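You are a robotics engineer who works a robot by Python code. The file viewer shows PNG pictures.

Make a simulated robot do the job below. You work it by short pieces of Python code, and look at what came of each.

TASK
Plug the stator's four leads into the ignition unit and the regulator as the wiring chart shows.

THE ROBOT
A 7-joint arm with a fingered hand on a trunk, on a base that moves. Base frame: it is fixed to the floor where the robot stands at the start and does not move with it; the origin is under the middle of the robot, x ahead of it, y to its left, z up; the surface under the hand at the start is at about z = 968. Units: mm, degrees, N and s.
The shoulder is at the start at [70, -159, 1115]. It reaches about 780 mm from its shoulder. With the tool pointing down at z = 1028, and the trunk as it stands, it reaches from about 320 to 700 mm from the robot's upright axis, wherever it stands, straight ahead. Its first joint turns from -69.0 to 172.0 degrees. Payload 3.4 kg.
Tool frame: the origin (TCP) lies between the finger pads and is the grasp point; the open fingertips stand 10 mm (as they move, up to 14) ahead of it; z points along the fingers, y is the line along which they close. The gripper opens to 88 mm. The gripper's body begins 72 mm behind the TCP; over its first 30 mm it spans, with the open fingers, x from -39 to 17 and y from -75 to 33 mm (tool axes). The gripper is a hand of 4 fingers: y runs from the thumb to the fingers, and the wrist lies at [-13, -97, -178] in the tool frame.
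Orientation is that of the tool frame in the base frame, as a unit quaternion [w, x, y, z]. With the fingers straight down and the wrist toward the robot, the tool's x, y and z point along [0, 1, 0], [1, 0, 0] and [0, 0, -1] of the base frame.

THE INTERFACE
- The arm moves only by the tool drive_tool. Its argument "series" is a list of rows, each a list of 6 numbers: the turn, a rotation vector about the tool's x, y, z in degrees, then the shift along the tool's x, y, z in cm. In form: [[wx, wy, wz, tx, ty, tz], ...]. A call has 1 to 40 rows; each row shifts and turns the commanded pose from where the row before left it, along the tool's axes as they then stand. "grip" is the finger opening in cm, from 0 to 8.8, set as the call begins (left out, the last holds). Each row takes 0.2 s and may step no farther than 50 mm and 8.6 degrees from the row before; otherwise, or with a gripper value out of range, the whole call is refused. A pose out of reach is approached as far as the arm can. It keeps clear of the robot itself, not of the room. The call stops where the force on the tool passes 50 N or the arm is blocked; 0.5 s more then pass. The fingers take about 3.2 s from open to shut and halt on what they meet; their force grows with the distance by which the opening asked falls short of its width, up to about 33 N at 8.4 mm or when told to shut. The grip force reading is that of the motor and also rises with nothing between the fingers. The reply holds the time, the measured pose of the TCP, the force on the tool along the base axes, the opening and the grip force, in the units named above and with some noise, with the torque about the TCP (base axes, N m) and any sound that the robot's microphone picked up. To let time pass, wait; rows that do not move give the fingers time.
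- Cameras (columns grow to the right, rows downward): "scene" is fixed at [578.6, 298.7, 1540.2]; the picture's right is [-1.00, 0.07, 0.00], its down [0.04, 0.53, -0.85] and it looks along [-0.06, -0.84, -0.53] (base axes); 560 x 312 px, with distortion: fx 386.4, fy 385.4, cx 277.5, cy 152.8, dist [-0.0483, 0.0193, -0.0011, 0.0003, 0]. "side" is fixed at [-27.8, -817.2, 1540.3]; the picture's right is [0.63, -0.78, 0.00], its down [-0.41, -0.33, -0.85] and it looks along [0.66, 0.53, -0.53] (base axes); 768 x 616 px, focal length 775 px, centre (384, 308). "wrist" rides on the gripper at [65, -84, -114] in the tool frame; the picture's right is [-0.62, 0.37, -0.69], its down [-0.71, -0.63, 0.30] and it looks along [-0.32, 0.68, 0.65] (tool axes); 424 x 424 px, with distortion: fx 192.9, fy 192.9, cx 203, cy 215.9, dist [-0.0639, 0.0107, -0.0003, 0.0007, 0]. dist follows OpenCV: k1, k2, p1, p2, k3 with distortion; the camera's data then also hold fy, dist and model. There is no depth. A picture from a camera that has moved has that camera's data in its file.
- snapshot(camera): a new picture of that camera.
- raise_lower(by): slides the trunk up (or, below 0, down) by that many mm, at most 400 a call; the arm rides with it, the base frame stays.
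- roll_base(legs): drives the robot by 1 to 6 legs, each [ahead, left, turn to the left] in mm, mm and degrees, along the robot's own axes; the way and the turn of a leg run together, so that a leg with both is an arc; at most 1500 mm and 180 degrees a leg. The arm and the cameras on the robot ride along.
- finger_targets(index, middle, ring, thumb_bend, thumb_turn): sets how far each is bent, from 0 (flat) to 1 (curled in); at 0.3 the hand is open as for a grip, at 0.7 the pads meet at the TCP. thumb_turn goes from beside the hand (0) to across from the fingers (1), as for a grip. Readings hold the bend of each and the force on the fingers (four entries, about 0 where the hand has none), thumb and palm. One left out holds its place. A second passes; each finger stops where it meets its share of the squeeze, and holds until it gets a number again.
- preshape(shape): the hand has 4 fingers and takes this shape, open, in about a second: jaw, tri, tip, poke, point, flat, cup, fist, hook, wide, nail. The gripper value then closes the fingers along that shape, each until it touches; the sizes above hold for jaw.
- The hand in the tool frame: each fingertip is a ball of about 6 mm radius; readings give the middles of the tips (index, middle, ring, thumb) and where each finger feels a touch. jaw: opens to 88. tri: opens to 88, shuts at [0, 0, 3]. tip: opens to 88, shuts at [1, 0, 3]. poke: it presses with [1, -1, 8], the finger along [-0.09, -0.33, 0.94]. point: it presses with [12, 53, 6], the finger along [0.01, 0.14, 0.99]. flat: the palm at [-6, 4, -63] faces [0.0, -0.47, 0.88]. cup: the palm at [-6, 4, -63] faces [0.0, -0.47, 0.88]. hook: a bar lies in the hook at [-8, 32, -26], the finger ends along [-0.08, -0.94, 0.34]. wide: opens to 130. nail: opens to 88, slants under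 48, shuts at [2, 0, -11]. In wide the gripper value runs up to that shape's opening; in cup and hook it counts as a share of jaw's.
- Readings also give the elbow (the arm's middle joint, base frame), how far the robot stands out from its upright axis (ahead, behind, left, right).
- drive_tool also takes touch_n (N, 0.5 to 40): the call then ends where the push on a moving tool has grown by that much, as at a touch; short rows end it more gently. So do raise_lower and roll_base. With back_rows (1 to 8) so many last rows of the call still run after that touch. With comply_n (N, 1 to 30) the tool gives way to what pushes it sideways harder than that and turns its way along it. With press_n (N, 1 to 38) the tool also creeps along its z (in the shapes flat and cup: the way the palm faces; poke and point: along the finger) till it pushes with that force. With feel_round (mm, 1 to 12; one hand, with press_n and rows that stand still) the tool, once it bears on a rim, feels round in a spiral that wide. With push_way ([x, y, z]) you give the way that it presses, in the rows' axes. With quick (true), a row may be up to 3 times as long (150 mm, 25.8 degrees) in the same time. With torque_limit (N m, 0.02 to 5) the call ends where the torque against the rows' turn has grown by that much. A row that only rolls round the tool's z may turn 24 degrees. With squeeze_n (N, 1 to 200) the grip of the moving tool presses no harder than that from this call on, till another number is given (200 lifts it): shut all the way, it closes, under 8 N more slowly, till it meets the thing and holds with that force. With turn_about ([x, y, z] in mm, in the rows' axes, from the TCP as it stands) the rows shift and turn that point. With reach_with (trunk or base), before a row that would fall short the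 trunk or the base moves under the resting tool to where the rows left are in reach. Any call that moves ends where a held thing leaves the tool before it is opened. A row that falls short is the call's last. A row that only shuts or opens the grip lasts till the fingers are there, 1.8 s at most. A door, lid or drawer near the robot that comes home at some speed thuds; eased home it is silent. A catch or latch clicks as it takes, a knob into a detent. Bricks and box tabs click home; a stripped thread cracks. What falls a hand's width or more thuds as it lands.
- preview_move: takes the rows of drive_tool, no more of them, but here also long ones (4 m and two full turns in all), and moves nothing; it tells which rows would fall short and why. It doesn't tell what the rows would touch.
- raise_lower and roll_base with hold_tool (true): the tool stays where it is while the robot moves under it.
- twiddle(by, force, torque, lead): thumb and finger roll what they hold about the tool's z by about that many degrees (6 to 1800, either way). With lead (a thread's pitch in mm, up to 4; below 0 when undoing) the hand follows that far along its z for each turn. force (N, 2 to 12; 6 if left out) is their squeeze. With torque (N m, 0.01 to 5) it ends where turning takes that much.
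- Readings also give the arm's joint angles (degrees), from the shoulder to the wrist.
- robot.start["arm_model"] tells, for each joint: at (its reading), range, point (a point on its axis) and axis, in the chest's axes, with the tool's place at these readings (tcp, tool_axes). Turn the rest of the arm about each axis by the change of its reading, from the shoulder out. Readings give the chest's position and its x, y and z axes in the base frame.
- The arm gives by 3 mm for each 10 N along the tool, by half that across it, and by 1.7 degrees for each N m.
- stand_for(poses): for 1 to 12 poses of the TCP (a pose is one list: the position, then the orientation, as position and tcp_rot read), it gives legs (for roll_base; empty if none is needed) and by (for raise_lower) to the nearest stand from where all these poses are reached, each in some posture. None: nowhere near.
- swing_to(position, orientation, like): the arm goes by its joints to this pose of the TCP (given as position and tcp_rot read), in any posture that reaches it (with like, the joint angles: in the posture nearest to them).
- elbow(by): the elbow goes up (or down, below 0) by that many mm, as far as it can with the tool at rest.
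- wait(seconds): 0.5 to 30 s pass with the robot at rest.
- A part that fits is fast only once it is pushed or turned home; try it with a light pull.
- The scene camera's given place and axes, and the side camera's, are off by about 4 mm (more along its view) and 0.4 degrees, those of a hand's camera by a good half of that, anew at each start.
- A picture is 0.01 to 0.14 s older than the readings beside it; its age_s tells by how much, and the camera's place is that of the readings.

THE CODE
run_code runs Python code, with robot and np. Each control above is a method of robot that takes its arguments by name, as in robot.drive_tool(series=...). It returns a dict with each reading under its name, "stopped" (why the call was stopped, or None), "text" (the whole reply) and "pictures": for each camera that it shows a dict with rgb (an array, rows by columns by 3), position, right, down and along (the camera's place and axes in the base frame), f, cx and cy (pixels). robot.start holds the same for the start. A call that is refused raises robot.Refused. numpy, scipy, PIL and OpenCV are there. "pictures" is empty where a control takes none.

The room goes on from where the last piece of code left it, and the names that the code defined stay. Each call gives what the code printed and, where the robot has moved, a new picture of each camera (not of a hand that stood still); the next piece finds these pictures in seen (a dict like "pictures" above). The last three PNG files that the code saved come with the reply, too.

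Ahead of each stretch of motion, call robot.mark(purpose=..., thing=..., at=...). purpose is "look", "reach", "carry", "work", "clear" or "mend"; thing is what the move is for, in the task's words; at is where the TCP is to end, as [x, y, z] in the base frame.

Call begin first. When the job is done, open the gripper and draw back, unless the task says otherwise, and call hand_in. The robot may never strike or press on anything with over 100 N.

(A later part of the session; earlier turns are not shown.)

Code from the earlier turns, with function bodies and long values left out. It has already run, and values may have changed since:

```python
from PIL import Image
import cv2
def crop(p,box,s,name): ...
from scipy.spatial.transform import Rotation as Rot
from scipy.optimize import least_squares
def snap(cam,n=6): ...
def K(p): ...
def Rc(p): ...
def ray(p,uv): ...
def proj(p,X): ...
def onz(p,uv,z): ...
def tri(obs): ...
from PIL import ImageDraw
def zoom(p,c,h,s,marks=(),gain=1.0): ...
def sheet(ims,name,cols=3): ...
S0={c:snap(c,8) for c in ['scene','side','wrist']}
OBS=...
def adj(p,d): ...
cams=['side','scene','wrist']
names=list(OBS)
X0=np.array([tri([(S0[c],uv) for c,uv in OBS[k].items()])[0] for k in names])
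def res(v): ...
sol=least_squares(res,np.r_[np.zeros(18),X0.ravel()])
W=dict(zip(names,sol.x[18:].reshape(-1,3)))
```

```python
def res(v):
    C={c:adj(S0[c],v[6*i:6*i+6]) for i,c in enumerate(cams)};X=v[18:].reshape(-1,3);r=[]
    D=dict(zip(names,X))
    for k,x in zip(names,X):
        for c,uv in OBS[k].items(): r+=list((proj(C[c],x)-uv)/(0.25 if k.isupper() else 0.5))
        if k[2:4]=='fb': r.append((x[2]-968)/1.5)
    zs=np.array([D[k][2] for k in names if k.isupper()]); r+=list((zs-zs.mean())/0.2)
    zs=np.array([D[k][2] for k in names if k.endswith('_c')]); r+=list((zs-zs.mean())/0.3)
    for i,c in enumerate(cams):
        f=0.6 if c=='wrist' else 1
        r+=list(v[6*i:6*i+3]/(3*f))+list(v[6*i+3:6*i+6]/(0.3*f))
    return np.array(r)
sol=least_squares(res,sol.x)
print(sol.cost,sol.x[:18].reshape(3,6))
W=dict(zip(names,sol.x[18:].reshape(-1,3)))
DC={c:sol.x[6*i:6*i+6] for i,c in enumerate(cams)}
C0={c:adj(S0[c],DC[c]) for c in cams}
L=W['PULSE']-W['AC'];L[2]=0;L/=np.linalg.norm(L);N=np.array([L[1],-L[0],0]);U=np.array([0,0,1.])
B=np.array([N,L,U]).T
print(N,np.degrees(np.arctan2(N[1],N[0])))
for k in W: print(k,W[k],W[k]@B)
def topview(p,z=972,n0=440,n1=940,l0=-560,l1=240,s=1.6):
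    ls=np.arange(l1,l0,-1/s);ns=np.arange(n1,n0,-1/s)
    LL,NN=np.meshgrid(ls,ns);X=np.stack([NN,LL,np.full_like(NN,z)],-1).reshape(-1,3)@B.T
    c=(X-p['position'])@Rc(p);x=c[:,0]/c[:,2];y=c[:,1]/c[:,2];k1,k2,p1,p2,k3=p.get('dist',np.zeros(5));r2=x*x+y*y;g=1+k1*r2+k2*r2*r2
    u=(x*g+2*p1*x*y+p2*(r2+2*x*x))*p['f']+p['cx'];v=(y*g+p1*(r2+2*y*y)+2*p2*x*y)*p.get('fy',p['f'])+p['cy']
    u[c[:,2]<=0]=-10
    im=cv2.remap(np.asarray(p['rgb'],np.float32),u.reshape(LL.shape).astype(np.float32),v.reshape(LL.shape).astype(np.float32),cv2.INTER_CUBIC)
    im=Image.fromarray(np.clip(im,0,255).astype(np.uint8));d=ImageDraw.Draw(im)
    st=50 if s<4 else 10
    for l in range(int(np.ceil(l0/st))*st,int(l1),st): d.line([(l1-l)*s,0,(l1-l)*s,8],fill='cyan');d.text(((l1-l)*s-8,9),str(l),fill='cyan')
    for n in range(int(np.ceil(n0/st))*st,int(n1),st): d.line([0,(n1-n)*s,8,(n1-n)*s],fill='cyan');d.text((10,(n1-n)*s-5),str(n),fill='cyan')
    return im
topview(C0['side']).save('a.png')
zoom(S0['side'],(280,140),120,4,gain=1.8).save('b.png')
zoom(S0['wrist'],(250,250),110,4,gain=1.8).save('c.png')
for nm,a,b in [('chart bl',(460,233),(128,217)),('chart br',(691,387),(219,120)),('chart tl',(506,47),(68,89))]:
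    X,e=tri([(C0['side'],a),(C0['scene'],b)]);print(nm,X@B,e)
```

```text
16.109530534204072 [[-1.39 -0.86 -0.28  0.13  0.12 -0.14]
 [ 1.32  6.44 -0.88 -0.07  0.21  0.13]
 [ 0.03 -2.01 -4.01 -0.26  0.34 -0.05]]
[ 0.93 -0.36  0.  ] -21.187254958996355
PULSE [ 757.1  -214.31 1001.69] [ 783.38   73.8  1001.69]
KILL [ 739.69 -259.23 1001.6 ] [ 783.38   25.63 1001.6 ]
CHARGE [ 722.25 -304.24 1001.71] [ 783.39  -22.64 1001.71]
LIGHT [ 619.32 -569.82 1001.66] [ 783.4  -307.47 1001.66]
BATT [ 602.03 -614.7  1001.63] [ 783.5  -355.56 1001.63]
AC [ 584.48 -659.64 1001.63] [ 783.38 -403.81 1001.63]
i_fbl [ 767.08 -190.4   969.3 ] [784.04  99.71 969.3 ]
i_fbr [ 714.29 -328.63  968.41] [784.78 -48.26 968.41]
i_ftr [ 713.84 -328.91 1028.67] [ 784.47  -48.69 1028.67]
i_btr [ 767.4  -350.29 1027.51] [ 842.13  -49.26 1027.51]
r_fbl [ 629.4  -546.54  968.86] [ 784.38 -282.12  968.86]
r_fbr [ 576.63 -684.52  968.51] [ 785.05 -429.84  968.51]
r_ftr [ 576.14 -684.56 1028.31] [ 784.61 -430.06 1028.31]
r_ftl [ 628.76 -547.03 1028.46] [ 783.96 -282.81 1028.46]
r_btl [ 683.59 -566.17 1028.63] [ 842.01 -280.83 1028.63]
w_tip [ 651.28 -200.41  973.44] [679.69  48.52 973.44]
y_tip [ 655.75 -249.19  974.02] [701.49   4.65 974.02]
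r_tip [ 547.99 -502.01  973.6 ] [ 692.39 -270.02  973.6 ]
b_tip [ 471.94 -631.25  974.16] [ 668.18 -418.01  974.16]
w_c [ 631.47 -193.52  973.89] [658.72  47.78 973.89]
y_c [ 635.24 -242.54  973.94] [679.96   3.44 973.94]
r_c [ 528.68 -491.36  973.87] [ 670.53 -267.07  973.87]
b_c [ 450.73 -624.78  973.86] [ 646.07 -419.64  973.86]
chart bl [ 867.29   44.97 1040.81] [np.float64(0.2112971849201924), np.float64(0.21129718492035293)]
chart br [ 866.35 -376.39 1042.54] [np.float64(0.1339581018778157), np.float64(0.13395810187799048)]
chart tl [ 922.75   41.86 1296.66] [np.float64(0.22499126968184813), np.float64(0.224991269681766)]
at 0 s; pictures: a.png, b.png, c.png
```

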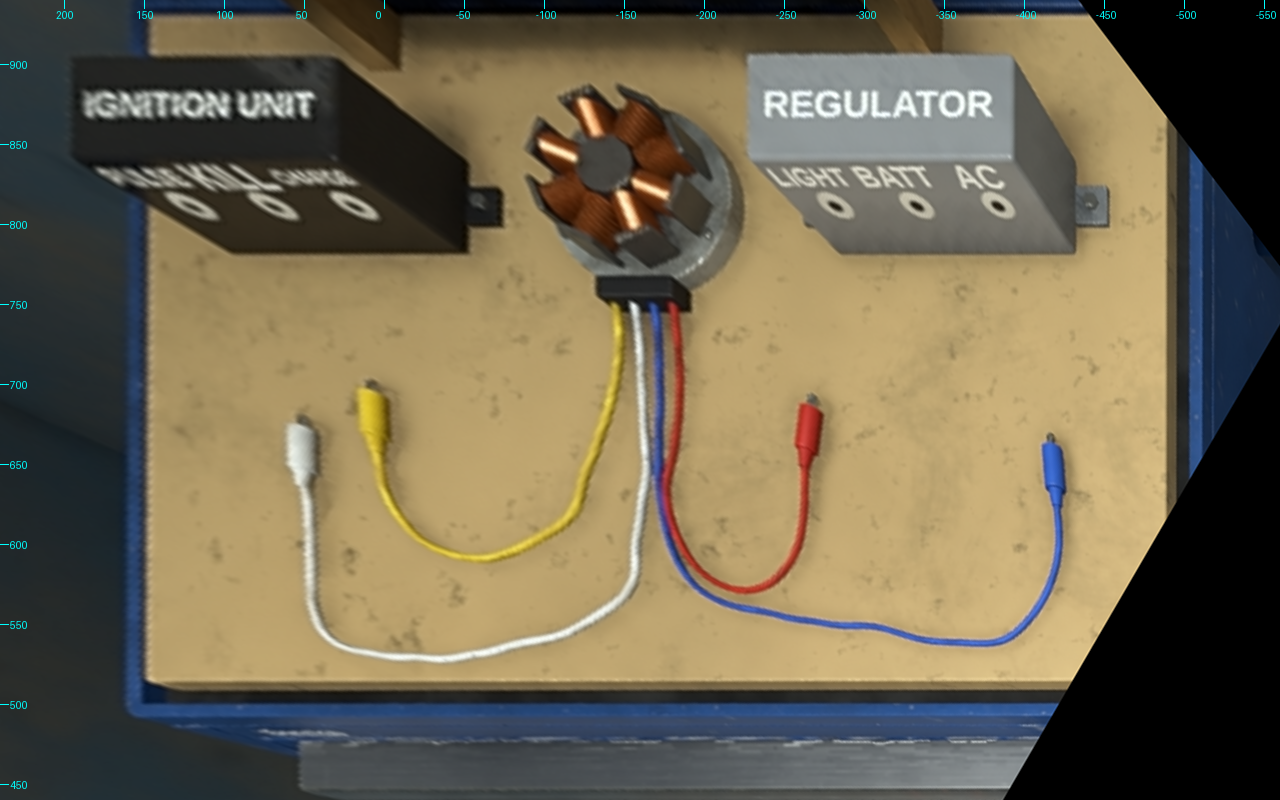

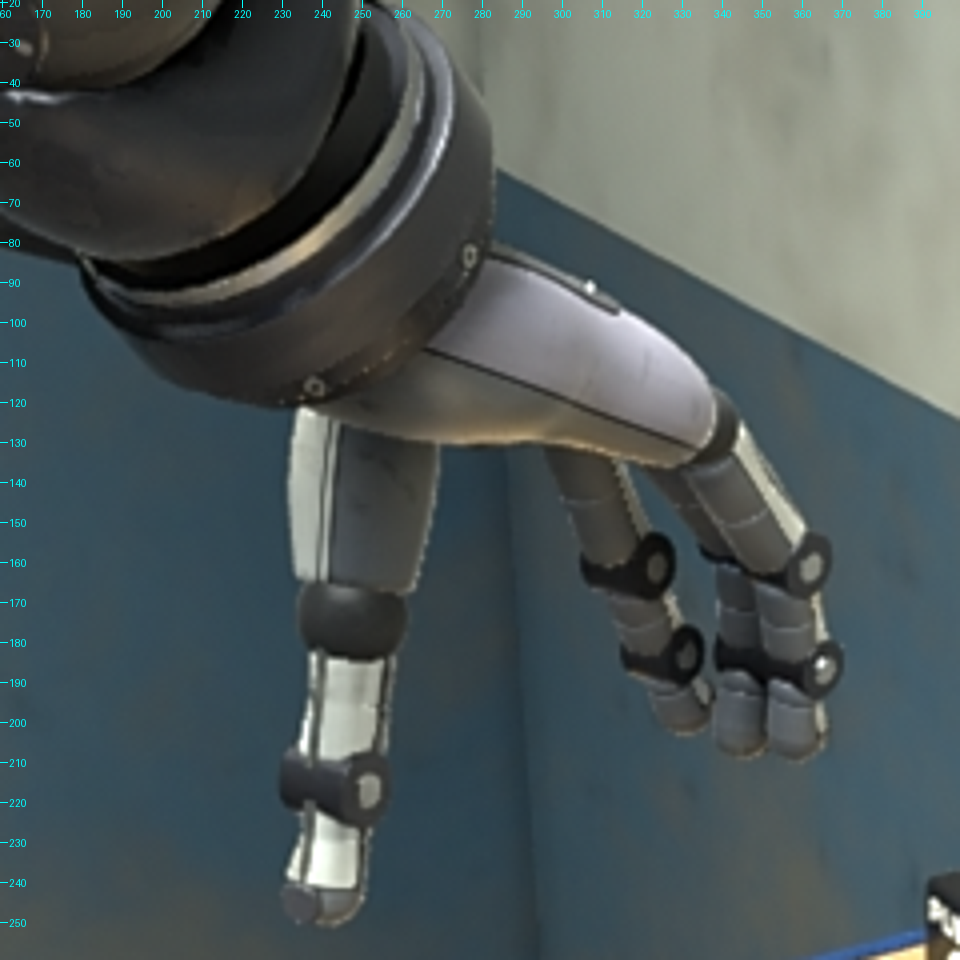

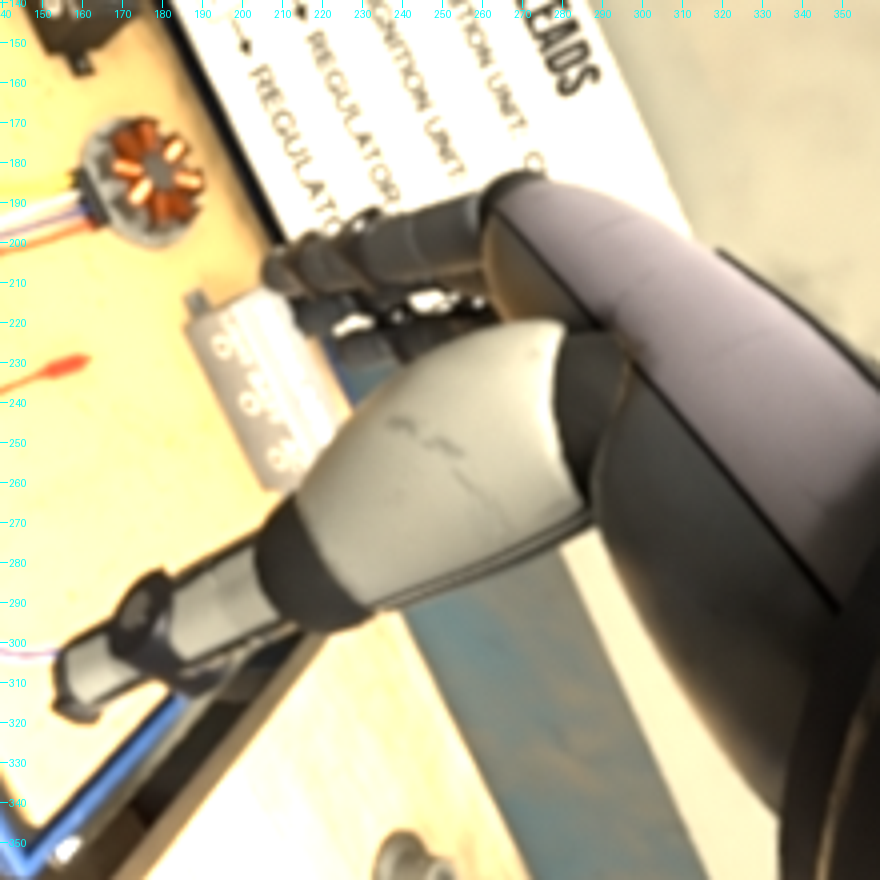

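```python
AM=robot.start['arm_model'];q0=np.array(AM['at']);RNG=np.array(AM['range']);PT=np.array(AM['point']);AX=np.array(AM['axis']);AX/=np.linalg.norm(AX,axis=1)[:,None]
def fk(q):
    R=np.eye(3);t=np.zeros(3);pts=[]
    for i in range(7):
        pts.append(R@PT[i]+t)
        Ri=Rot.from_rotvec(AX[i]*np.radians(q[i]-q0[i])).as_matrix()
        t=R@(PT[i]-Ri@PT[i])+t;R=R@Ri
    return R@np.array(AM['tcp'])+t,R@np.array(AM['tool_axes']).T,np.array(pts)
def quat(R):
    x=Rot.from_matrix(R).as_quat();return [x[3],x[0],x[1],x[2]]
def Rq(q): return Rot.from_quat([q[1],q[2],q[3],q[0]]).as_matrix()
def Rax(a,deg): return Rot.from_rotvec(np.array(a,float)*np.radians(deg)).as_matrix()
RA=np.array([N,-L,-U]).T; RB=np.array([-N,L,-U]).T
def ori(base,tilt=0,yaw=0,roll=0): return Rax(U,yaw)@Rax(L,-tilt)@Rax(N,roll)@base
print(ori(RA,10)[:,2]@B)
pts=[(656,48,977),(677,3,977),(667,-267,977),(643,-420,977),(766,74,1005),(766,-23,1005),(766,-307,1005),(766,-404,1005)]
for nm,R in [('A0',ori(RA,0)),('A10',ori(RA,10)),('A20',ori(RA,20)),('B35',ori(RB,35))]:
    r=robot.stand_for(poses=[list(B@np.array(p,float))+quat(R) for p in pts])
    print(nm,r['text'] if r else r)
r0=robot.start
R=Rq(r0['tcp_rot']);tips=np.array(r0['fingertips'])@R.T+r0['position']
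print(proj(S0['side'],tips),proj(C0['side'],tips),proj(S0['wrist'],tips),proj(C0['wrist'],tips),proj(C0['scene'],tips))
sheet([zoom(S0['side'],(300,200),80,5,proj(C0['side'],tips),gain=1.8),zoom(S0['wrist'],(200,260),80,5,proj(S0['wrist'],tips),gain=1.8)],'a.png',2)
zoom(S0['scene'],(372,45),45,8,proj(C0['scene'],tips),gain=1.3).save('b.png')
```

```text
[ 0.17  0.   -0.98]
A0 legs: [[150.0, -75.0, 0.0], [0.0, 0.0, 30.0]]
by: 0.0
A10 legs: [[150.0, -75.0, 0.0], [0.0, 0.0, 30.0]]
by: 0.0
A20 legs: [[150.0, -75.0, 0.0], [0.0, 0.0, 15.0]]
by: 0.0
B35 legs: [[150.0, -150.0, 0.0]]
by: 0.0
[[332.6  190.64]
 [346.67 195.95]
 [359.14 197.57]
 [241.93 236.65]] [[332.07 189.47]
 [346.13 194.71]
 [358.59 196.25]
 [241.82 235.59]] [[210.55 209.8 ]
 [218.62 219.77]
 [227.89 228.45]
 [162.49 309.68]] [[212.54 205.81]
 [220.65 216.08]
 [230.01 224.99]
 [163.69 306.56]] [[347.64  54.85]
 [345.67  53.1 ]
 [344.55  49.95]
 [395.59  53.29]]
at 0 s; pictures: scene, wrist, side, a.png, b.png
```

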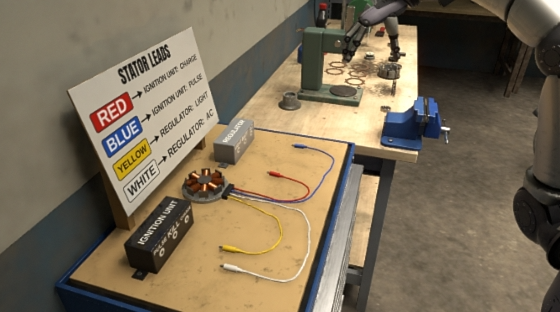

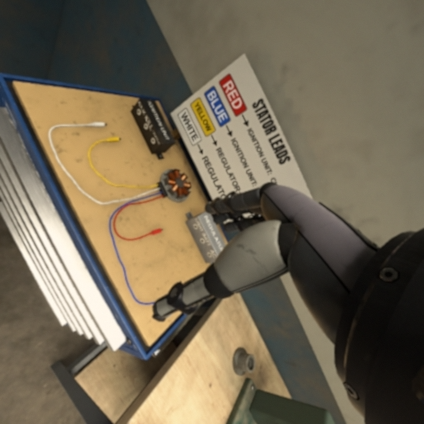

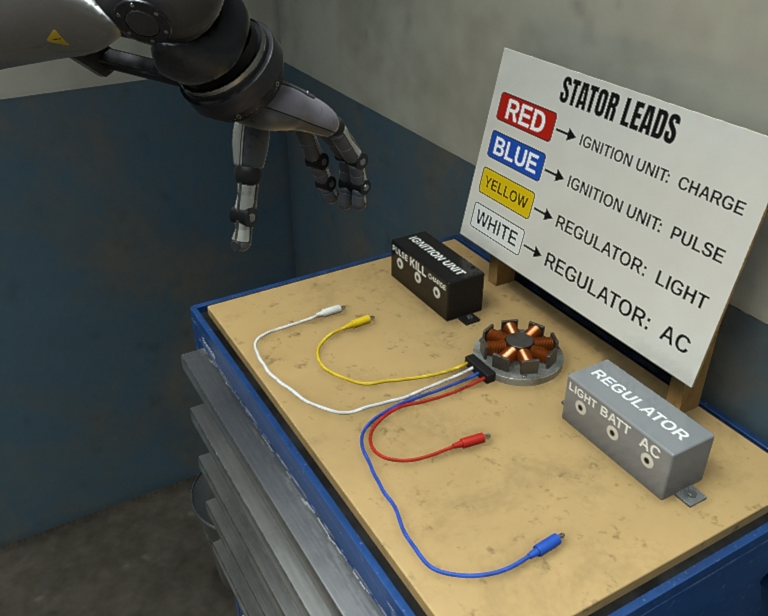

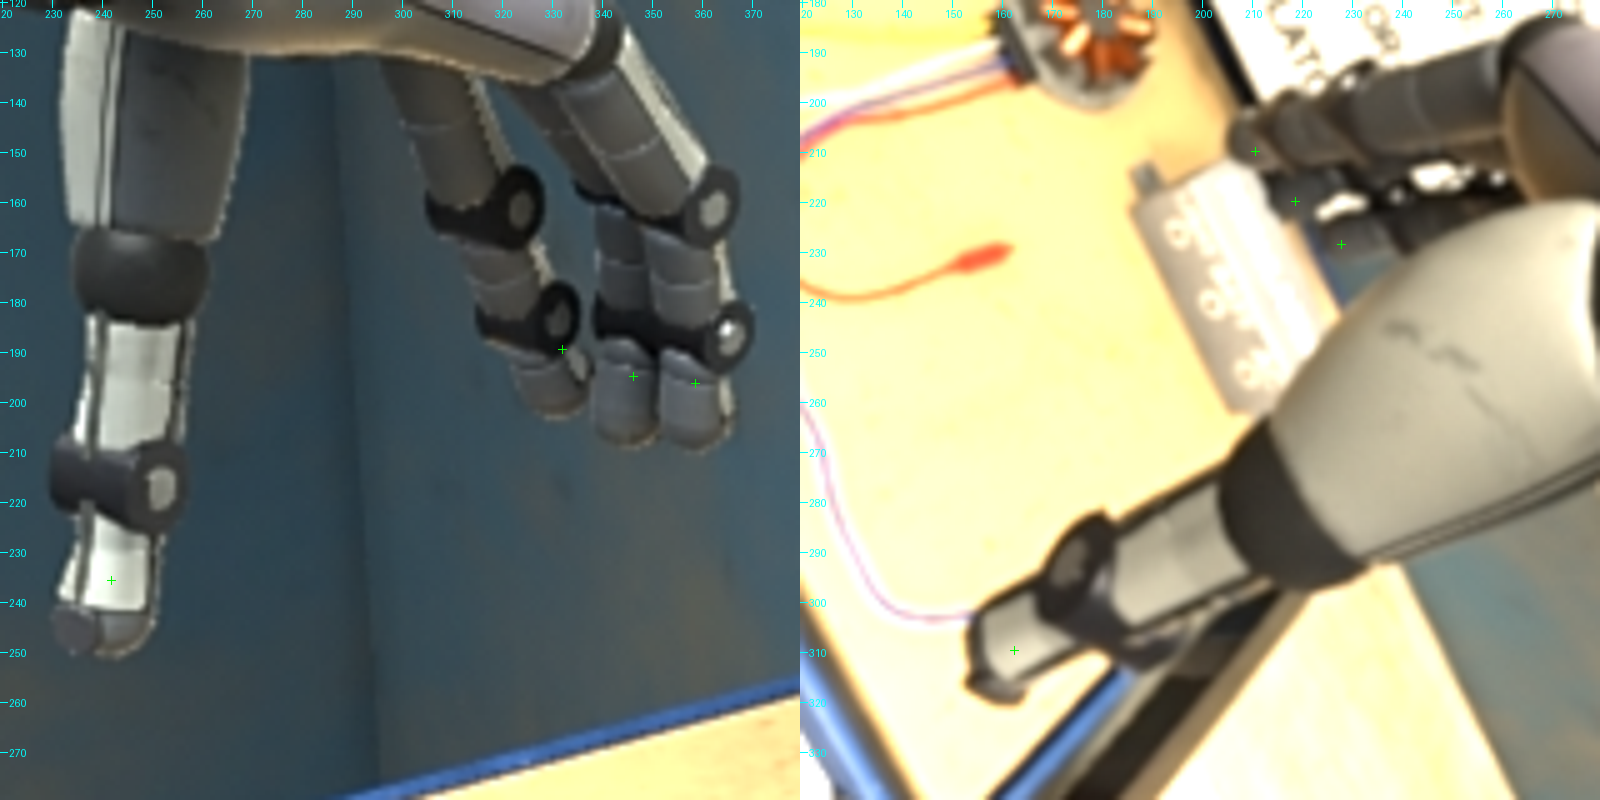

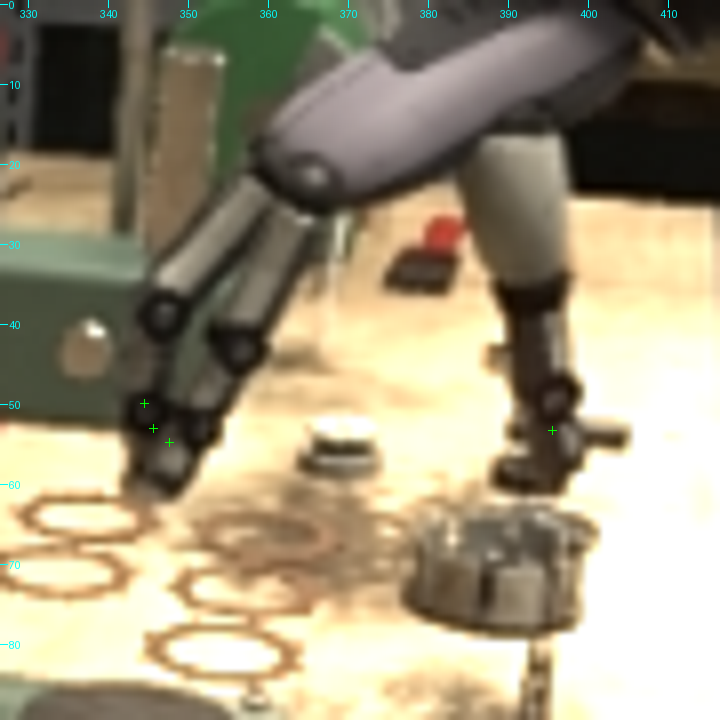

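```python
def ik(p,R,qs,base=(0,0,0),cz=1114.7,w=0.02):
    Rb=Rax(U,base[2]);pc=Rb.T@(np.array(p)-[base[0],base[1],cz]);Rr=Rb.T@R
    def f(q):
        a,b,_=fk(q);mid=(q-RNG.mean(1))/(np.diff(RNG)[:,0]/2)
        return np.r_[a-pc,np.degrees(Rot.from_matrix(b.T@Rr).as_rotvec())*3,(q-qs)*w,mid**4*0.6]
    s=least_squares(f,np.clip(qs,RNG[:,0]+.1,RNG[:,1]-.1),bounds=(RNG[:,0],RNG[:,1]),xtol=1e-4,ftol=1e-4)
    return s.x,np.linalg.norm(s.fun[:6]),Rb@fk(s.x)[2][3]+[base[0],base[1],cz]
from scipy.spatial.transform import Slerp
def simpath(base,Rt,cz=1114.7,order=(2,5,1,6,3,4,0,7)):
    q=q0.copy();a,b,_=fk(q);Rb=Rax(U,base[2]);p=Rb@a+[base[0],base[1],cz];R=Rb@b
    for i in order:
        t=B@np.array(pts[i],float);sl=Slerp([0,1],Rot.from_matrix([R,Rt]))
        for s in np.linspace(0,1,7)[1:]:
            q,e,el=ik(p+(t-p)*s,sl(s).as_matrix(),q,base,cz)
        p=t;R=Rt
        print('  ',pts[i],np.round(q),round(e,1),np.round(el@B))
for base,Rt,cz in [((150,-75,0),ori(RA,10),1115),((160,-75,15),ori(RA,10),1115),((160,-75,15),ori(RA,10),1200),((180,-30,0),ori(RA,10),1200)]:
    print(base,cz);simpath(base,Rt,cz)
zoom(S0['side'],(280,460),150,3,gain=1.5).save('a.png')
zoom(S0['scene'],(340,220),90,5,gain=1.2).save('b.png')
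```

```text
(150, -75, 0) 1115
   (667, -267, 977) [134. -23. -52. 119.  25. -28.  67.] 0.1 [ 447.   19. 1288.]
   (766, -23, 1005) [135. -16. -12.  76. -19. -69. 124.] 0.0 [ 460.    5. 1288.]
   (677, 3, 977) [146. -10.   9.  98. -35. -67. 147.] 0.0 [ 435.  -24. 1327.]
   (766, -307, 1005) [149.  20. -24.  90. -52. -51. 117.] 0.0 [ 471. -178. 1326.]
   (643, -420, 977) [155.  15. -52. 113. -51. -21. 109.] 0.0 [ 440. -178. 1349.]
   (766, 74, 1005) [125. -15.   1.  54. -28. -86. 133.] 0.0 [ 483.   17. 1249.]
   (656, 48, 977) [144.  -9.  19.  94. -39. -74. 155.] 0.0 [ 443.  -23. 1321.]
   (766, -404, 1005) [152.  32. -29.  82. -59. -50. 108.] 0.0 [ 467. -241. 1307.]
(160, -75, 15) 1115
   (667, -267, 977) [109. -15. -83. 126.  71. -40.  23.] 0.0 [ 510.   95. 1203.]
   (766, -23, 1005) [133. -20. -41.  92.   3. -58. 107.] 0.0 [ 449.   90. 1284.]
   (677, 3, 977) [151. -14. -14. 112. -21. -55. 137.] 0.0 [ 416.   46. 1339.]
   (766, -307, 1005) [152.  18. -53.  98. -37. -37. 105.] 0.0 [ 499. -104. 1337.]
   (643, -420, 977) [157.  21. -77. 115. -33. -12.  87.] 0.0 [ 482. -139. 1346.]
   (766, 74, 1005) [134. -14. -22.  77. -12. -72. 126.] 0.0 [ 466.   78. 1285.]
   (656, 48, 977) [152. -11.  -2. 109. -27. -62. 148.] 0.0 [ 421.   36. 1344.]
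   (766, -404, 1005) [158.  32. -60.  87. -42. -37.  96.] 0.0 [ 502. -175. 1320.]
(160, -75, 15) 1200
   (667, -267, 977) [111.  -8. -65. 126.  83. -23.  20.] 0.0 [ 532.   72. 1288.]
   (766, -23, 1005) [121. -22. -43.  94.  12. -49. 108.] 0.0 [ 469.  113. 1320.]
   (677, 3, 977) [136. -17. -16. 111. -18. -43. 141.] 0.0 [ 448.   84. 1377.]
   (766, -307, 1005) [139.  22. -50.  99. -36. -25. 113.] 0.0 [ 544.  -90. 1378.]
   (643, -420, 977) [139.  30. -71. 114. -39.   3. 105.] 0.0 [ 548. -135. 1369.]
   (766, 74, 1005) [125. -12. -18.  78. -15. -64. 134.] 0.0 [ 490.   86. 1336.]
   (656, 48, 977) [138. -13.  -4. 109. -28. -51. 155.] 0.0 [ 454.   71. 1385.]
   (766, -404, 1005) [147.  38. -56.  89. -47. -27. 108.] 0.0 [ 540. -175. 1366.]
(180, -30, 0) 1200
   (667, -267, 977) [111. -18. -61. 119.  76. -24.  25.] 0.0 [ 521.   69. 1286.]
   (766, -23, 1005) [128. -20. -23.  88. -10. -50. 121.] 0.0 [ 480.   78. 1344.]
   (677, 3, 977) [138. -14.  -0. 108. -36. -48. 151.] 0.0 [ 464.   52. 1385.]
   (766, -307, 1005) [137.  21. -32.  91. -51. -34. 119.] 0.0 [ 520. -124. 1372.]
   (643, -420, 977) [137.  24. -56. 107. -53.  -4. 116.] 0.0 [ 518. -145. 1368.]
   (766, 74, 1005) [125. -14.  -2.  73. -29. -67. 139.] 0.0 [ 498.   65. 1334.]
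   (656, 48, 977) [138. -11.  11. 106. -41. -56. 161.] 0.0 [ 469.   45. 1385.]
   (766, -404, 1005) [141.  38. -34.  79. -58. -36. 110.] 0.0 [ 509. -201. 1349.]
at 0 s; pictures: a.png, b.png
```

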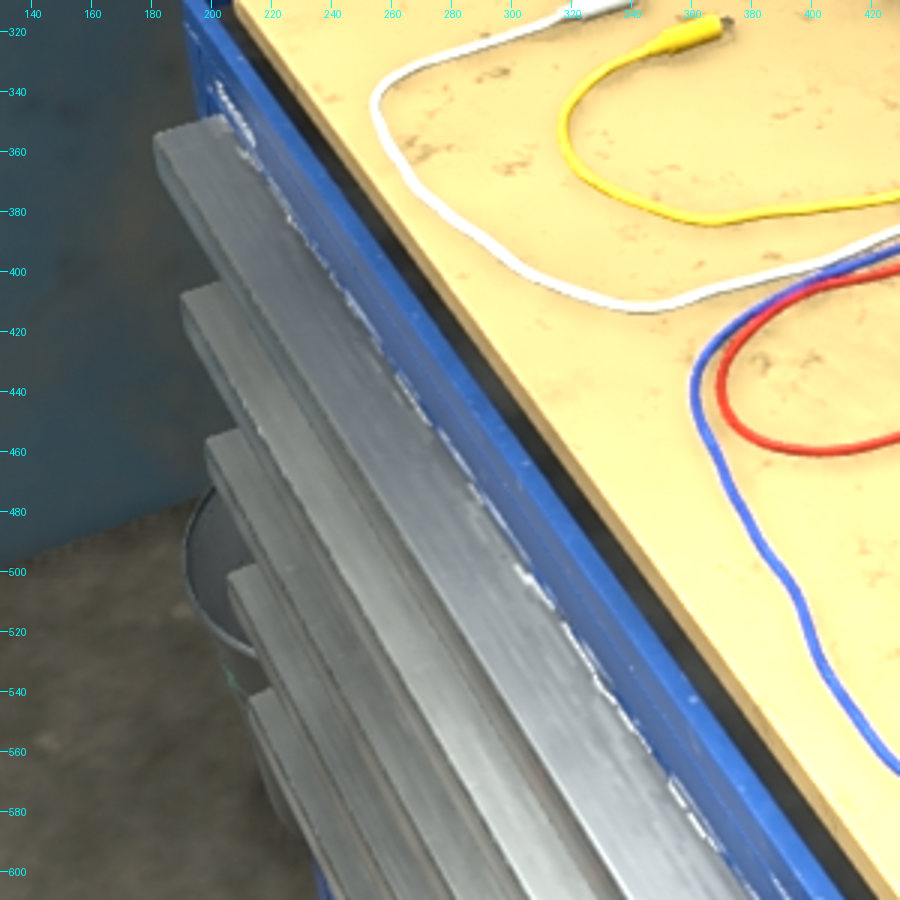

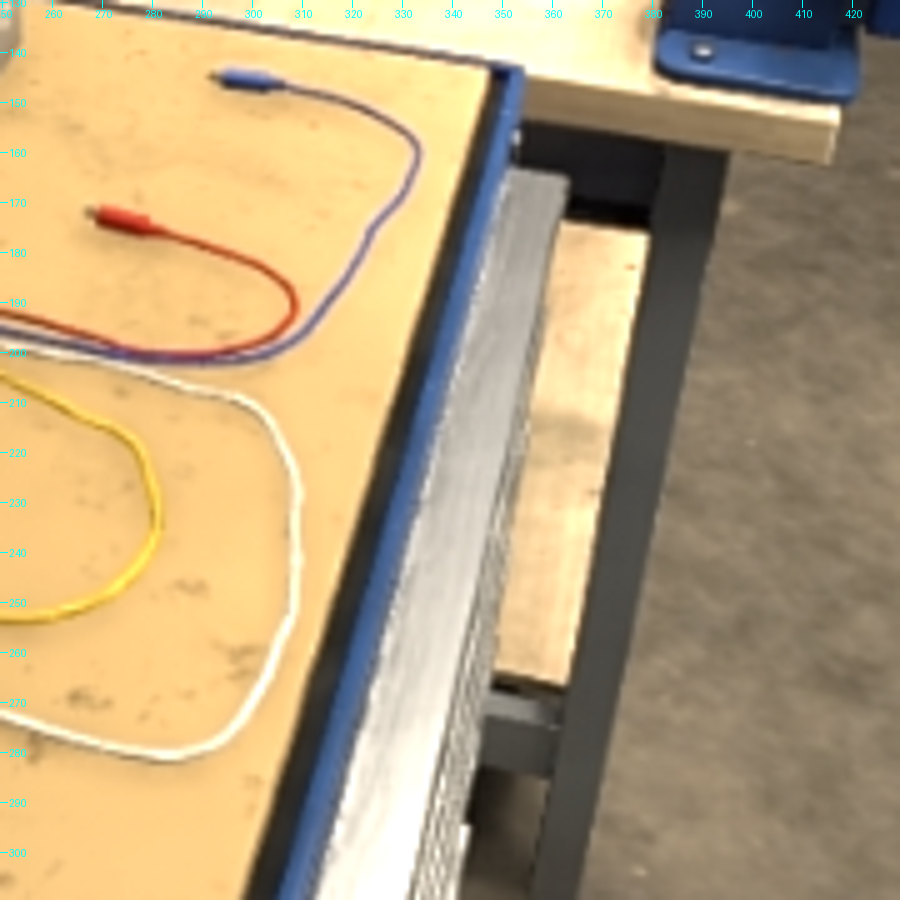

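```python
for n,l,h,cz in [(185,50,10,1160),(185,90,0,1160),(185,60,20,1160),(185,100,10,1115)]:
    b=B@[n,l,0];print(n,l,h,cz,b);simpath((b[0],b[1],h),ori(RA,8),cz,order=(1,6,2,5,3,4,0,7))
```

```text
185 50 10 1160 [190.57 -20.24   0.  ]
   (677, 3, 977) [144. -21. -20. 117. -12. -42. 126.] 0.0 [ 432.  122. 1357.]
   (766, -307, 1005) [143.  23. -52.  93. -32. -31.  98.] 0.0 [ 533.  -74. 1350.]
   (667, -267, 977) [141.   8. -57. 122. -27. -12. 102.] 0.0 [ 515.   -4. 1365.]
   (766, -23, 1005) [137. -10. -28.  97. -16. -50. 118.] 0.0 [ 487.   89. 1346.]
   (643, -420, 977) [153.  32. -73. 105. -38.  -9.  89.] 0.0 [ 508. -137. 1356.]
   (766, 74, 1005) [133. -14. -19.  86. -15. -62. 126.] 0.0 [ 483.  114. 1329.]
   (656, 48, 977) [148. -11.  -4. 116. -30. -51. 148.] 0.0 [ 444.   84. 1379.]
   (766, -404, 1005) [153.  41. -55.  79. -45. -35.  94.] 0.0 [ 520. -165. 1328.]
185 90 0 1160 [205.02  17.05   0.  ]
   (677, 3, 977) [145. -22. -14. 114. -17. -41. 127.] 0.0 [ 433.  124. 1358.]
   (766, -307, 1005) [140.  23. -41.  86. -37. -35.  99.] 0.0 [ 518.  -83. 1339.]
   (667, -267, 977) [141.   6. -49. 116. -33. -15. 105.] 0.0 [ 501.  -12. 1363.]
   (766, -23, 1005) [137. -10. -19.  93. -23. -51. 121.] 0.0 [ 487.   79. 1346.]
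   (643, -420, 977) [150.  32. -61.  98. -44. -14.  93.] 0.0 [ 484. -143. 1349.]
   (766, 74, 1005) [134. -14.  -9.  82. -23. -63. 128.] 0.0 [ 485.  106. 1329.]
   (656, 48, 977) [148.  -9.   4. 114. -38. -53. 150.] 0.0 [ 448.   74. 1380.]
   (766, -404, 1005) [146.  43. -37.  69. -52. -42.  93.] 0.0 [ 500. -175. 1307.]
185 60 20 1160 [194.18 -10.92   0.  ]
   (677, 3, 977) [139. -20. -37. 124.  -0. -35. 112.] 0.0 [ 434.  177. 1346.]
   (766, -307, 1005) [144.  29. -68.  93. -17. -26.  83.] 0.0 [ 555.  -38. 1341.]
   (667, -267, 977) [143.  17. -71. 122. -12.  -7.  83.] 0.0 [ 537.   14. 1361.]
   (766, -23, 1005) [132.  -9. -46. 104.  -1. -43. 104.] 0.0 [ 491.  150. 1334.]
   (643, -420, 977) [162.  40. -90. 101. -20.  -8.  68.] 0.0 [ 519. -124. 1348.]
   (766, 74, 1005) [130. -15. -38.  95.   0. -55. 113.] 0.0 [ 472.  178. 1321.]
   (656, 48, 977) [147. -15. -21. 124. -19. -42. 136.] 0.0 [ 429.  146. 1376.]
   (766, -404, 1005) [159.  46. -74.  75. -32. -31.  82.] 0.0 [ 540. -132. 1320.]
185 100 10 1115 [208.64  26.38   0.  ]
   (677, 3, 977) [149. -22. -30. 121.  -8. -41. 112.] 0.0 [ 415.  162. 1329.]
   (766, -307, 1005) [147.  26. -59.  85. -23. -35.  83.] 0.0 [ 523.  -47. 1311.]
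   (667, -267, 977) [148.  11. -65. 116. -17. -16.  81.] 0.0 [ 498.   14. 1338.]
   (766, -23, 1005) [139. -12. -40.  99.  -7. -49. 102.] 0.0 [ 475.  139. 1311.]
   (643, -420, 977) [161.  34. -80.  95. -21. -17.  65.] 0.0 [ 484. -114. 1318.]
   (766, 74, 1005) [138. -18. -31.  91.  -5. -60. 112.] 0.0 [ 460.  168. 1298.]
   (656, 48, 977) [157. -12. -12. 122. -27. -50. 136.] 0.0 [ 411.  117. 1357.]
   (766, -404, 1005) [156.  45. -60.  66. -36. -41.  78.] 0.0 [ 511. -136. 1277.]
at 0 s; pictures: none, as the robot has not moved
```

```python
def show(r):
    print('stop:',r['stopped'],'| t',r['time_s'],'| nlz',np.array(r['position'])@B,'| F',np.array(r['force'])@B,'| w',r['gripper_width'],r['finger_force'],'| q',r['joint angles'])
def state(n=8,cam='wrist'):
    rs=[robot.snapshot(camera=cam) for i in range(n)]
    return rs
def mkrows(p,R,poses):
    rows=[]
    for p2,R2 in poses:
        rows.append([float(x) for x in np.r_[np.degrees(Rot.from_matrix(R.T@R2).as_rotvec()),R.T@(p2-p)/10]]);p,R=p2,R2
    return rows
robot.mark(purpose='reach',thing='red lead',at=[567,-424,1299])
r=robot.roll_base(legs=[[185,-35,6]]);print(r['text'])
s=robot.snapshot(camera='wrist');print(s.keys());print(s['text'])
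```

```text
time_s: 1.9
position: [567.4, -422.1, 1299.9]
tcp_rot: [0.0, 0.668, 0.744, -0.001]
force: [0.8, 0.6, 0.6]
torque: [-0.01, -0.03, -0.04]
gripper_width: 87.4
finger_force: 0.1
shape: jaw
bend: [0.3, 0.3, 0.3, 0.3, 0.97]
finger forces: [0.1, 0.1, 0.0, 0.0, 0.1, 0.0]
fingertips: [[4.8, 49.6, 1.5], [-9.2, 50.3, 2.4], [-22.3, 49.9, 0.0], [-0.2, -49.8, 1.1]]
joint angles: [169.6, 0.7, -70.4, 73.2, 43.8, -87.2, -65.0]
elbow: [334.8, -200.6, 1390.1]
trunk travel left (down, up): [-737.0, 103.0]
robot x, y, heading: [180.7, -29.7, 6.1]
stands out: [401.0, 253.0, 252.0, 496.0]
chest position: [187.1, -26.9, 1115.8]
chest axes: [[0.9941, 0.1083, -0.0009], [-0.1083, 0.9941, 0.0016], [0.0011, -0.0015, 1.0]]
dict_keys(['stopped', 'text', 'taken', 'pictures'])
taken
at 2 s; pictures: scene, wrist, side
```

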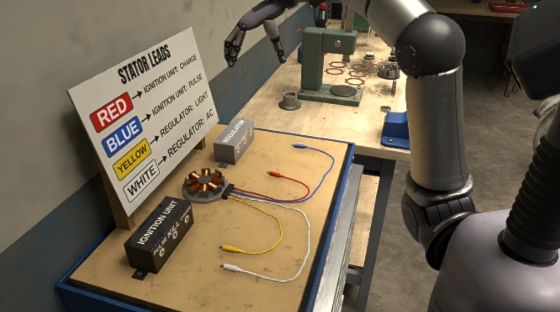

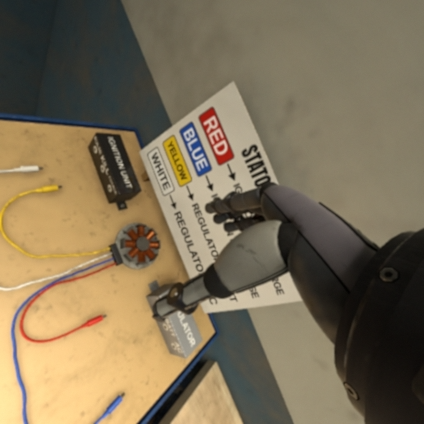

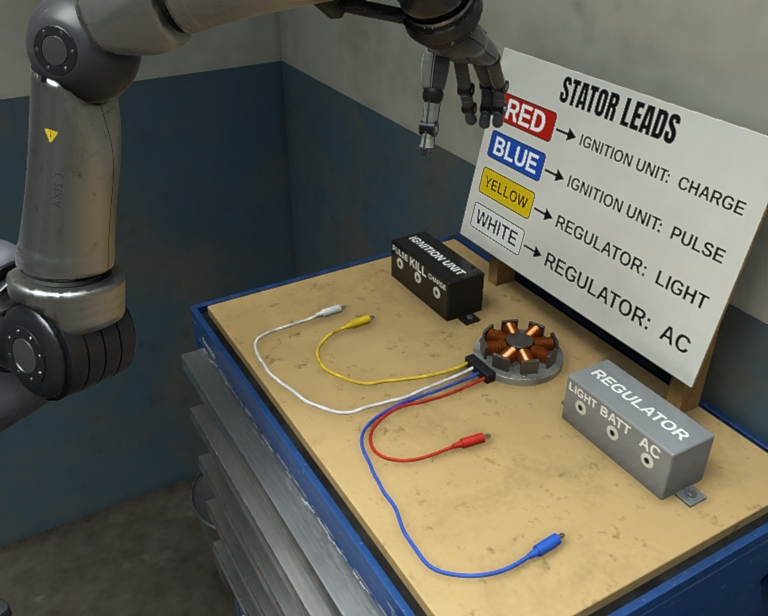

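```python
ps=[robot.snapshot(camera='wrist')['pictures']['wrist'] for i in range(6)]
for p in ps: print(p['position'],np.array(p['along'])*100)
V=[S0['wrist'],snap('wrist',8)]
for rr,p in [(robot.start,robot.start['pictures']['wrist']),(r,V[1])]:
    R=Rq(rr['tcp_rot']);print(R.T@(p['position']-np.array(rr['position'])));print((R.T@Rc(p)).T*100)
def plug_parts(f,a,Lb=27,rb=5.75,Lp=9,rp=2.3,Lc=12):
    a=a/np.linalg.norm(a);e1=np.cross(a,U);e1/=np.linalg.norm(e1);e2=np.cross(a,e1)
    t=np.linspace(0,2*np.pi,32,endpoint=False);c=np.outer(np.cos(t),e1)+np.outer(np.sin(t),e2)
    body=np.r_[f+c*rb,f-a*Lb+c*rb];cone=np.r_[f-a*Lb+c*rb*.72,f-a*(Lb+Lc)+c*2.5]
    pin=np.r_[f+c*rp,f+a*(Lp-2)+c*rp,f+a*Lp+c*rp*.4]
    return body,cone,pin
def hull(p,X):
    uv=proj(p,X).astype(np.float32);return cv2.convexHull(uv)[:,0]
def overlay(p,polys,c,h,s,gain=1.0,marks=()):
    im=zoom(p,c,h,s,marks,gain=gain);d=ImageDraw.Draw(im);x0,y0=int(round(c[0]-h)),int(round(c[1]-h))
    for q in polys:
        z=[((u-x0+.5)*s,(v-y0+.5)*s) for u,v in q];d.line(z+z[:1],fill=(0,255,0))
    return im
def mask(polys,x0,y0,w,ss=6,blur=0.7):
    m=np.zeros((w*ss,w*ss),np.uint8)
    for q in polys: cv2.fillConvexPoly(m,np.round((((q-[x0,y0])+.5)*ss-.5)*16).astype(np.int32),255,cv2.LINE_AA,4)
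    m=cv2.resize(m.astype(np.float32)/255,(w,w),interpolation=cv2.INTER_AREA)
    return cv2.GaussianBlur(m,(0,0),blur)
def feat(rgb,col):
    r_,g,b=[rgb[...,i] for i in range(3)];s=r_+g+b+30
    return {'r':(r_-g)/s,'b':(b-r_)/s,'y':((r_+g)/2-b)/s,'w':(b-(r_+g)/2*0.7)/200}[col]
PL={}
ims=[]
for col in 'wyrb':
    c0=W[col+'_c'];a0=W[col+'_tip']-c0;y0_=np.degrees(np.arctan2(a0@L,a0@N));p=C0['side'];uv=proj(p,c0);x0,y0=int(uv[0])-25,int(uv[1])-25
    F=feat(p['rgb'][y0:y0+50,x0:x0+50],col)
    def model(v):
        a=Rax(U,v[2])@N;f=B@[v[0],v[1],973.9]+a*v[3]/2;return f,a
    def rs(v):
        f,a=model(v);b_,c_,_=plug_parts(f,a,v[3],v[4]);m=mask([hull(p,b_),hull(p,c_)],x0,y0,50,blur=.9)
        A=np.c_[m.ravel(),np.ones(2500)];k=np.linalg.lstsq(A,F.ravel(),rcond=None)[0];return A@k-F.ravel()
    from scipy.optimize import minimize
    v0=np.array([c0@N,c0@L,y0_,27,5.5])
    s=minimize(lambda v:(rs(v)**2).sum(),v0,method='Nelder-Mead',options=dict(initial_simplex=np.r_[[v0],v0+np.diag([1,1,3,1,.5])],xatol=.03,fatol=1e-4))
    print(col,s.x);f,a=model(s.x);PL[col]=s.x
    ims.append(overlay(p,[hull(p,x) for x in plug_parts(f,a,s.x[3],s.x[4])],uv,22,10))
sheet(ims,'a.png',2)
```

```text
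[ 476.9 -366.2 1413.7] [ 71.49 -24.7  -65.41]
[ 476.9 -366.2 1413.7] [ 71.49 -24.7  -65.41]
[ 476.9 -366.2 1413.7] [ 71.49 -24.7  -65.41]
[ 476.9 -366.2 1413.7] [ 71.49 -24.7  -65.41]
[ 476.9 -366.2 1413.7] [ 71.49 -24.7  -65.41]
[ 476.9 -366.2 1413.7] [ 71.49 -24.7  -65.41]
[  66.    -85.18 -114.74]
[[-62.02  36.96 -69.19]
 [-71.44 -63.04  30.36]
 [-32.39  68.26  65.51]]
[  65.14  -84.15 -113.76]
[[-62.11  36.84 -69.17]
 [-71.48 -62.83  30.72]
 [-32.14  68.53  65.35]]
w [652.4   49.51   6.52  41.12   4.25]
y [677.03   3.04   3.68  28.98   5.32]
r [ 669.54 -266.95   -6.72   26.74    5.12]
b [ 645.34 -419.52    4.75   27.52    5.14]
at 2 s; pictures: a.png
```

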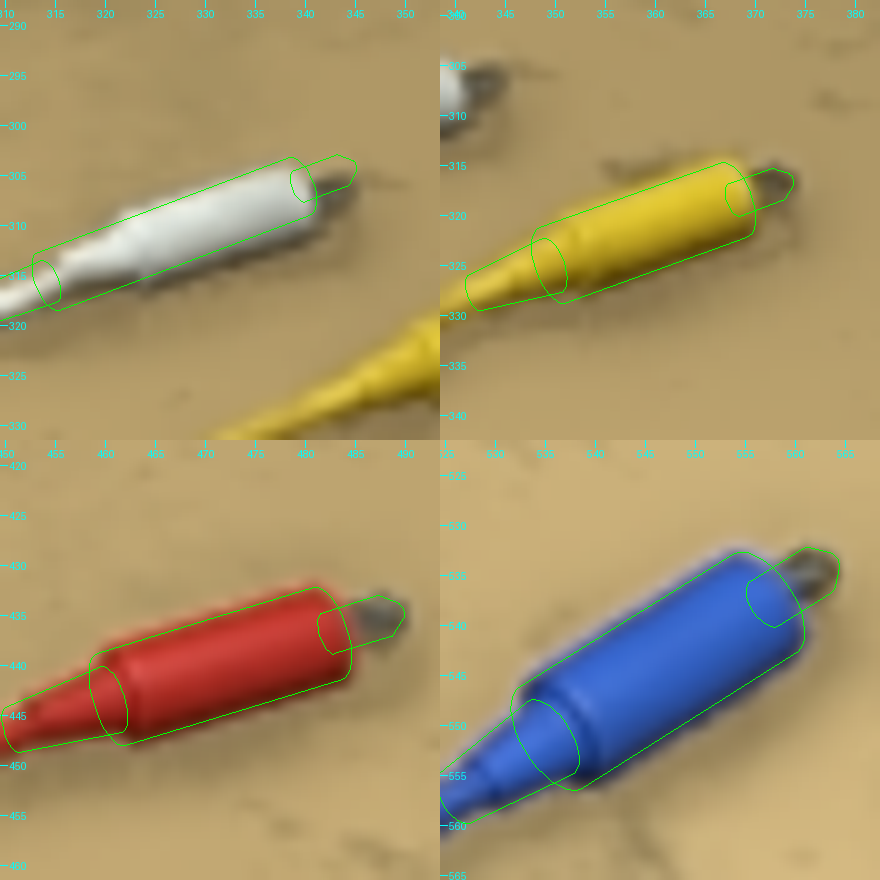

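```python
LOG=[]
def cur(r): return np.array(r['position'],float),Rq(r['tcp_rot'])
def ease(n,k=0.25):
    t=(np.arange(n)+.5)/n;v=np.minimum(1,np.minimum(t,1-t)/k+0.15);return np.cumsum(v)/v.sum()
def bez(P,s):
    P=[np.array(x,float) for x in P]
    while len(P)>1: P=[a*(1-s)+b*s for a,b in zip(P[:-1],P[1:])]
    return P[0]
def path(p,R,p2,R2,via=(),step=30,astep=8.0,nmin=2):
    P=[p]+list(via)+[p2];ss=np.linspace(0,1,200);X=np.array([bez(P,s) for s in ss]);d=np.r_[0,np.cumsum(np.linalg.norm(np.diff(X,axis=0),axis=1))]+ss*1e-9
    ang=np.degrees(Rot.from_matrix(R.T@R2).magnitude());n=nmin
    while True:
        e=ease(n);m=np.diff(np.r_[0,e]).max()
        if m*d[-1]<=step and m*ang<=astep: break
        n+=1
    sl=Slerp([0,1],Rot.from_matrix([R,R2]))
    return [(bez(P,np.interp(s*d[-1],d,ss)),sl(min(s,1)).as_matrix()) for s in e]
def drive(rows,**k):
    global r
    r=robot.drive_tool(series=rows,**k);LOG.append(r);show(r);return r
Rg=ori(RA,0,-6.7);tg=B@[664,-266.5,1040]
p,R=cur(r);rows=mkrows(p,R,path(p,R,tg,Rg,via=[tg+[0,0,110]]))
pv=robot.preview_move(series=rows);print(len(rows),pv['text'])
seq=[(tg,Rg),(B@[664,-266,965],Rg),(B@[630,-170,1060],RA),(B@[700,-23,1000],RA),(B@[766,-23,990],RA),(B@[675,3,965],RA),(B@[630,-170,1060],RA),(B@[766,-307,990],RA),(B@[655,48,965],RA),(B@[630,-170,1060],RA),(B@[766,-404,990],RA),(B@[642,-420,965],RA),(B@[630,-170,1060],RA),(B@[766,74,990],RA)]
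pv=robot.preview_move(series=rows+mkrows(tg,Rg,seq[1:]));print(pv['text'])
```

```text
19 every row is in reach
fingertips at the last pose, as now bent (base frame): [[503.0, -531.0, 1038.0], [490.0, -526.0, 1037.0], [478.0, -519.0, 1040.0], [545.0, -441.0, 1039.0]]
would fall short: row 21, 22, 23, 24, 25, 27, 28, 32 (row 21: the arm would meet the robot's body; short by 22.0 mm and 1.0 degrees; another posture of the arm reaches the last pose; with reach_with the robot looks for a place from which the rows are in reach)
fingertips at the last pose, as now bent (base frame): [[726.0, -252.0, 989.0], [713.0, -248.0, 988.0], [700.0, -243.0, 991.0], [757.0, -158.0, 991.0]]
at 2 s; pictures: scene, wrist, side
```

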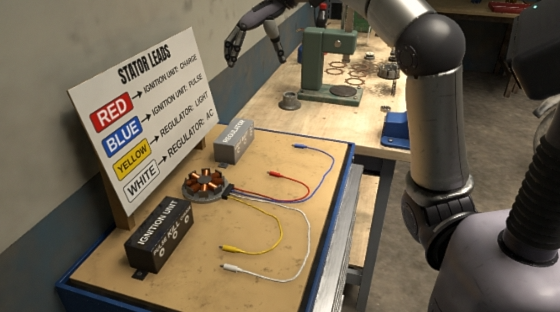

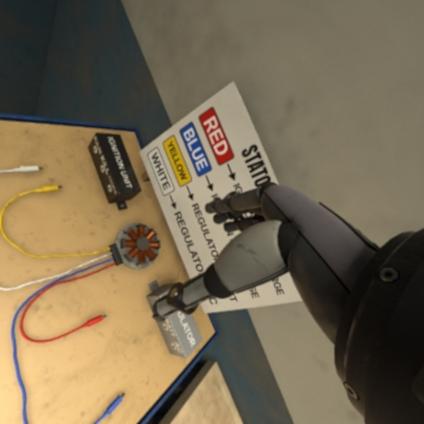

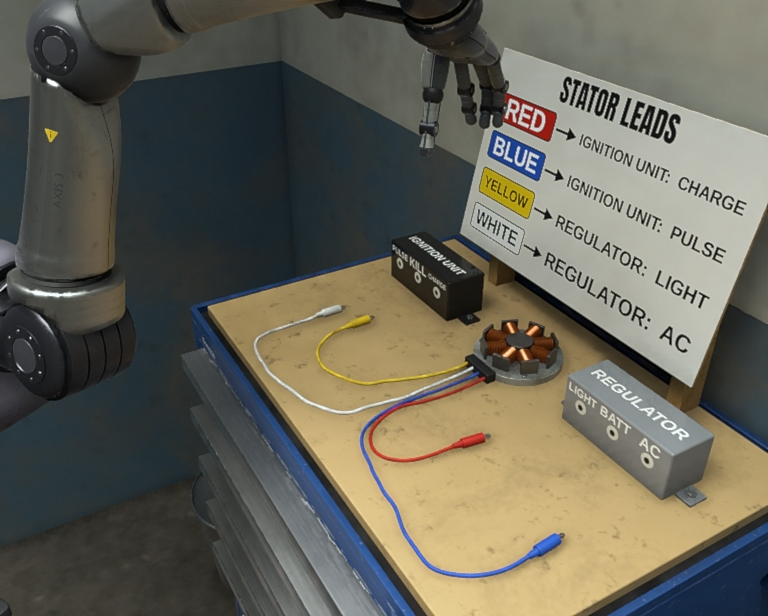

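```python
import time
bc=np.array([187.1,-26.9,0]);hc=6.2
def emu(dn,dl,dh,dz,seq):
    b=bc+B@[dn,dl,0];Rm=Rax(U,-dh)
    sq=[(Rm@(a-b)+bc-[0,0,dz],Rm@Rr) for a,Rr in seq]
    return robot.preview_move(series=mkrows(p,R,sq))['text'].split('\n')[0][:150]
t=time.time()
for a in [(0,0,0,0),(0,0,0,90),(0,0,15,0),(0,0,15,90),(0,0,25,0),(0,0,25,90),(0,0,35,0),(0,0,35,90),(-40,0,15,0),(-40,0,25,60),(0,60,10,60),(0,0,0,-100)]:
    print(a,emu(*a,seq),round(time.time()-t))
print(robot.stand_for(poses=[list(a)+quat(b) for a,b in seq[1:6]+seq[7:9]+seq[10:12]+seq[13:]])['text'])
```

```text
(0, 0, 0, 0) would fall short: row 3, 4, 5, 6, 7, 9, 10, 14 (row 3: the arm would meet the robot's body; short by 23.0 mm and 1.0 degrees; another posture of the a 3
(0, 0, 0, 90) would fall short: row 3 (row 3: the arm would meet the robot's body; short by 77.0 mm and 4.0 degrees; another posture of the arm reaches the last pos 5
(0, 0, 15, 0) would fall short: row 6, 9 (row 6: the arm would meet the robot's body; short by 44.0 mm and 0.0 degrees; another posture of the arm reaches the last  7
(0, 0, 15, 90) would fall short: row 4, 6, 9, 10 (row 4: the arm would meet the robot's body; short by 106.0 mm and 0.0 degrees; another posture of the arm reaches t 10
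(0, 0, 25, 0) would fall short: row 9 (row 9: the arm would meet the robot's body; short by 57.0 mm and 0.0 degrees; another posture of the arm reaches the last pos 13
(0, 0, 25, 90) would fall short: row 9 (row 9: the arm would meet the robot's body; short by 29.0 mm and 0.0 degrees; another posture of the arm reaches the last pos 15
(0, 0, 35, 0) every row is in reach 17
(0, 0, 35, 90) every row is in reach 17
(-40, 0, 15, 0) would fall short: row 6, 9 (row 6: the arm would meet the robot's body; short by 24.0 mm and 0.0 degrees; another posture of the arm reaches the last  20
(-40, 0, 25, 60) would fall short: row 9 (row 9: the arm would meet the robot's body; short by 24.0 mm and 0.0 degrees; another posture of the arm reaches the last pos 22
(0, 60, 10, 60) would fall short: row 4, 9 (row 4: the arm would meet the robot's body; short by 64.0 mm and 0.0 degrees; another posture of the arm reaches the last  26
(0, 0, 0, -100) would fall short: row 4, 6, 7, 9, 10, 14 (row 4: the arm would meet the robot's body; short by 28.0 mm and 0.0 degrees; another posture of the arm rea 28
legs: []
by: 0.0
at 2 s; pictures: scene, wrist, side
```

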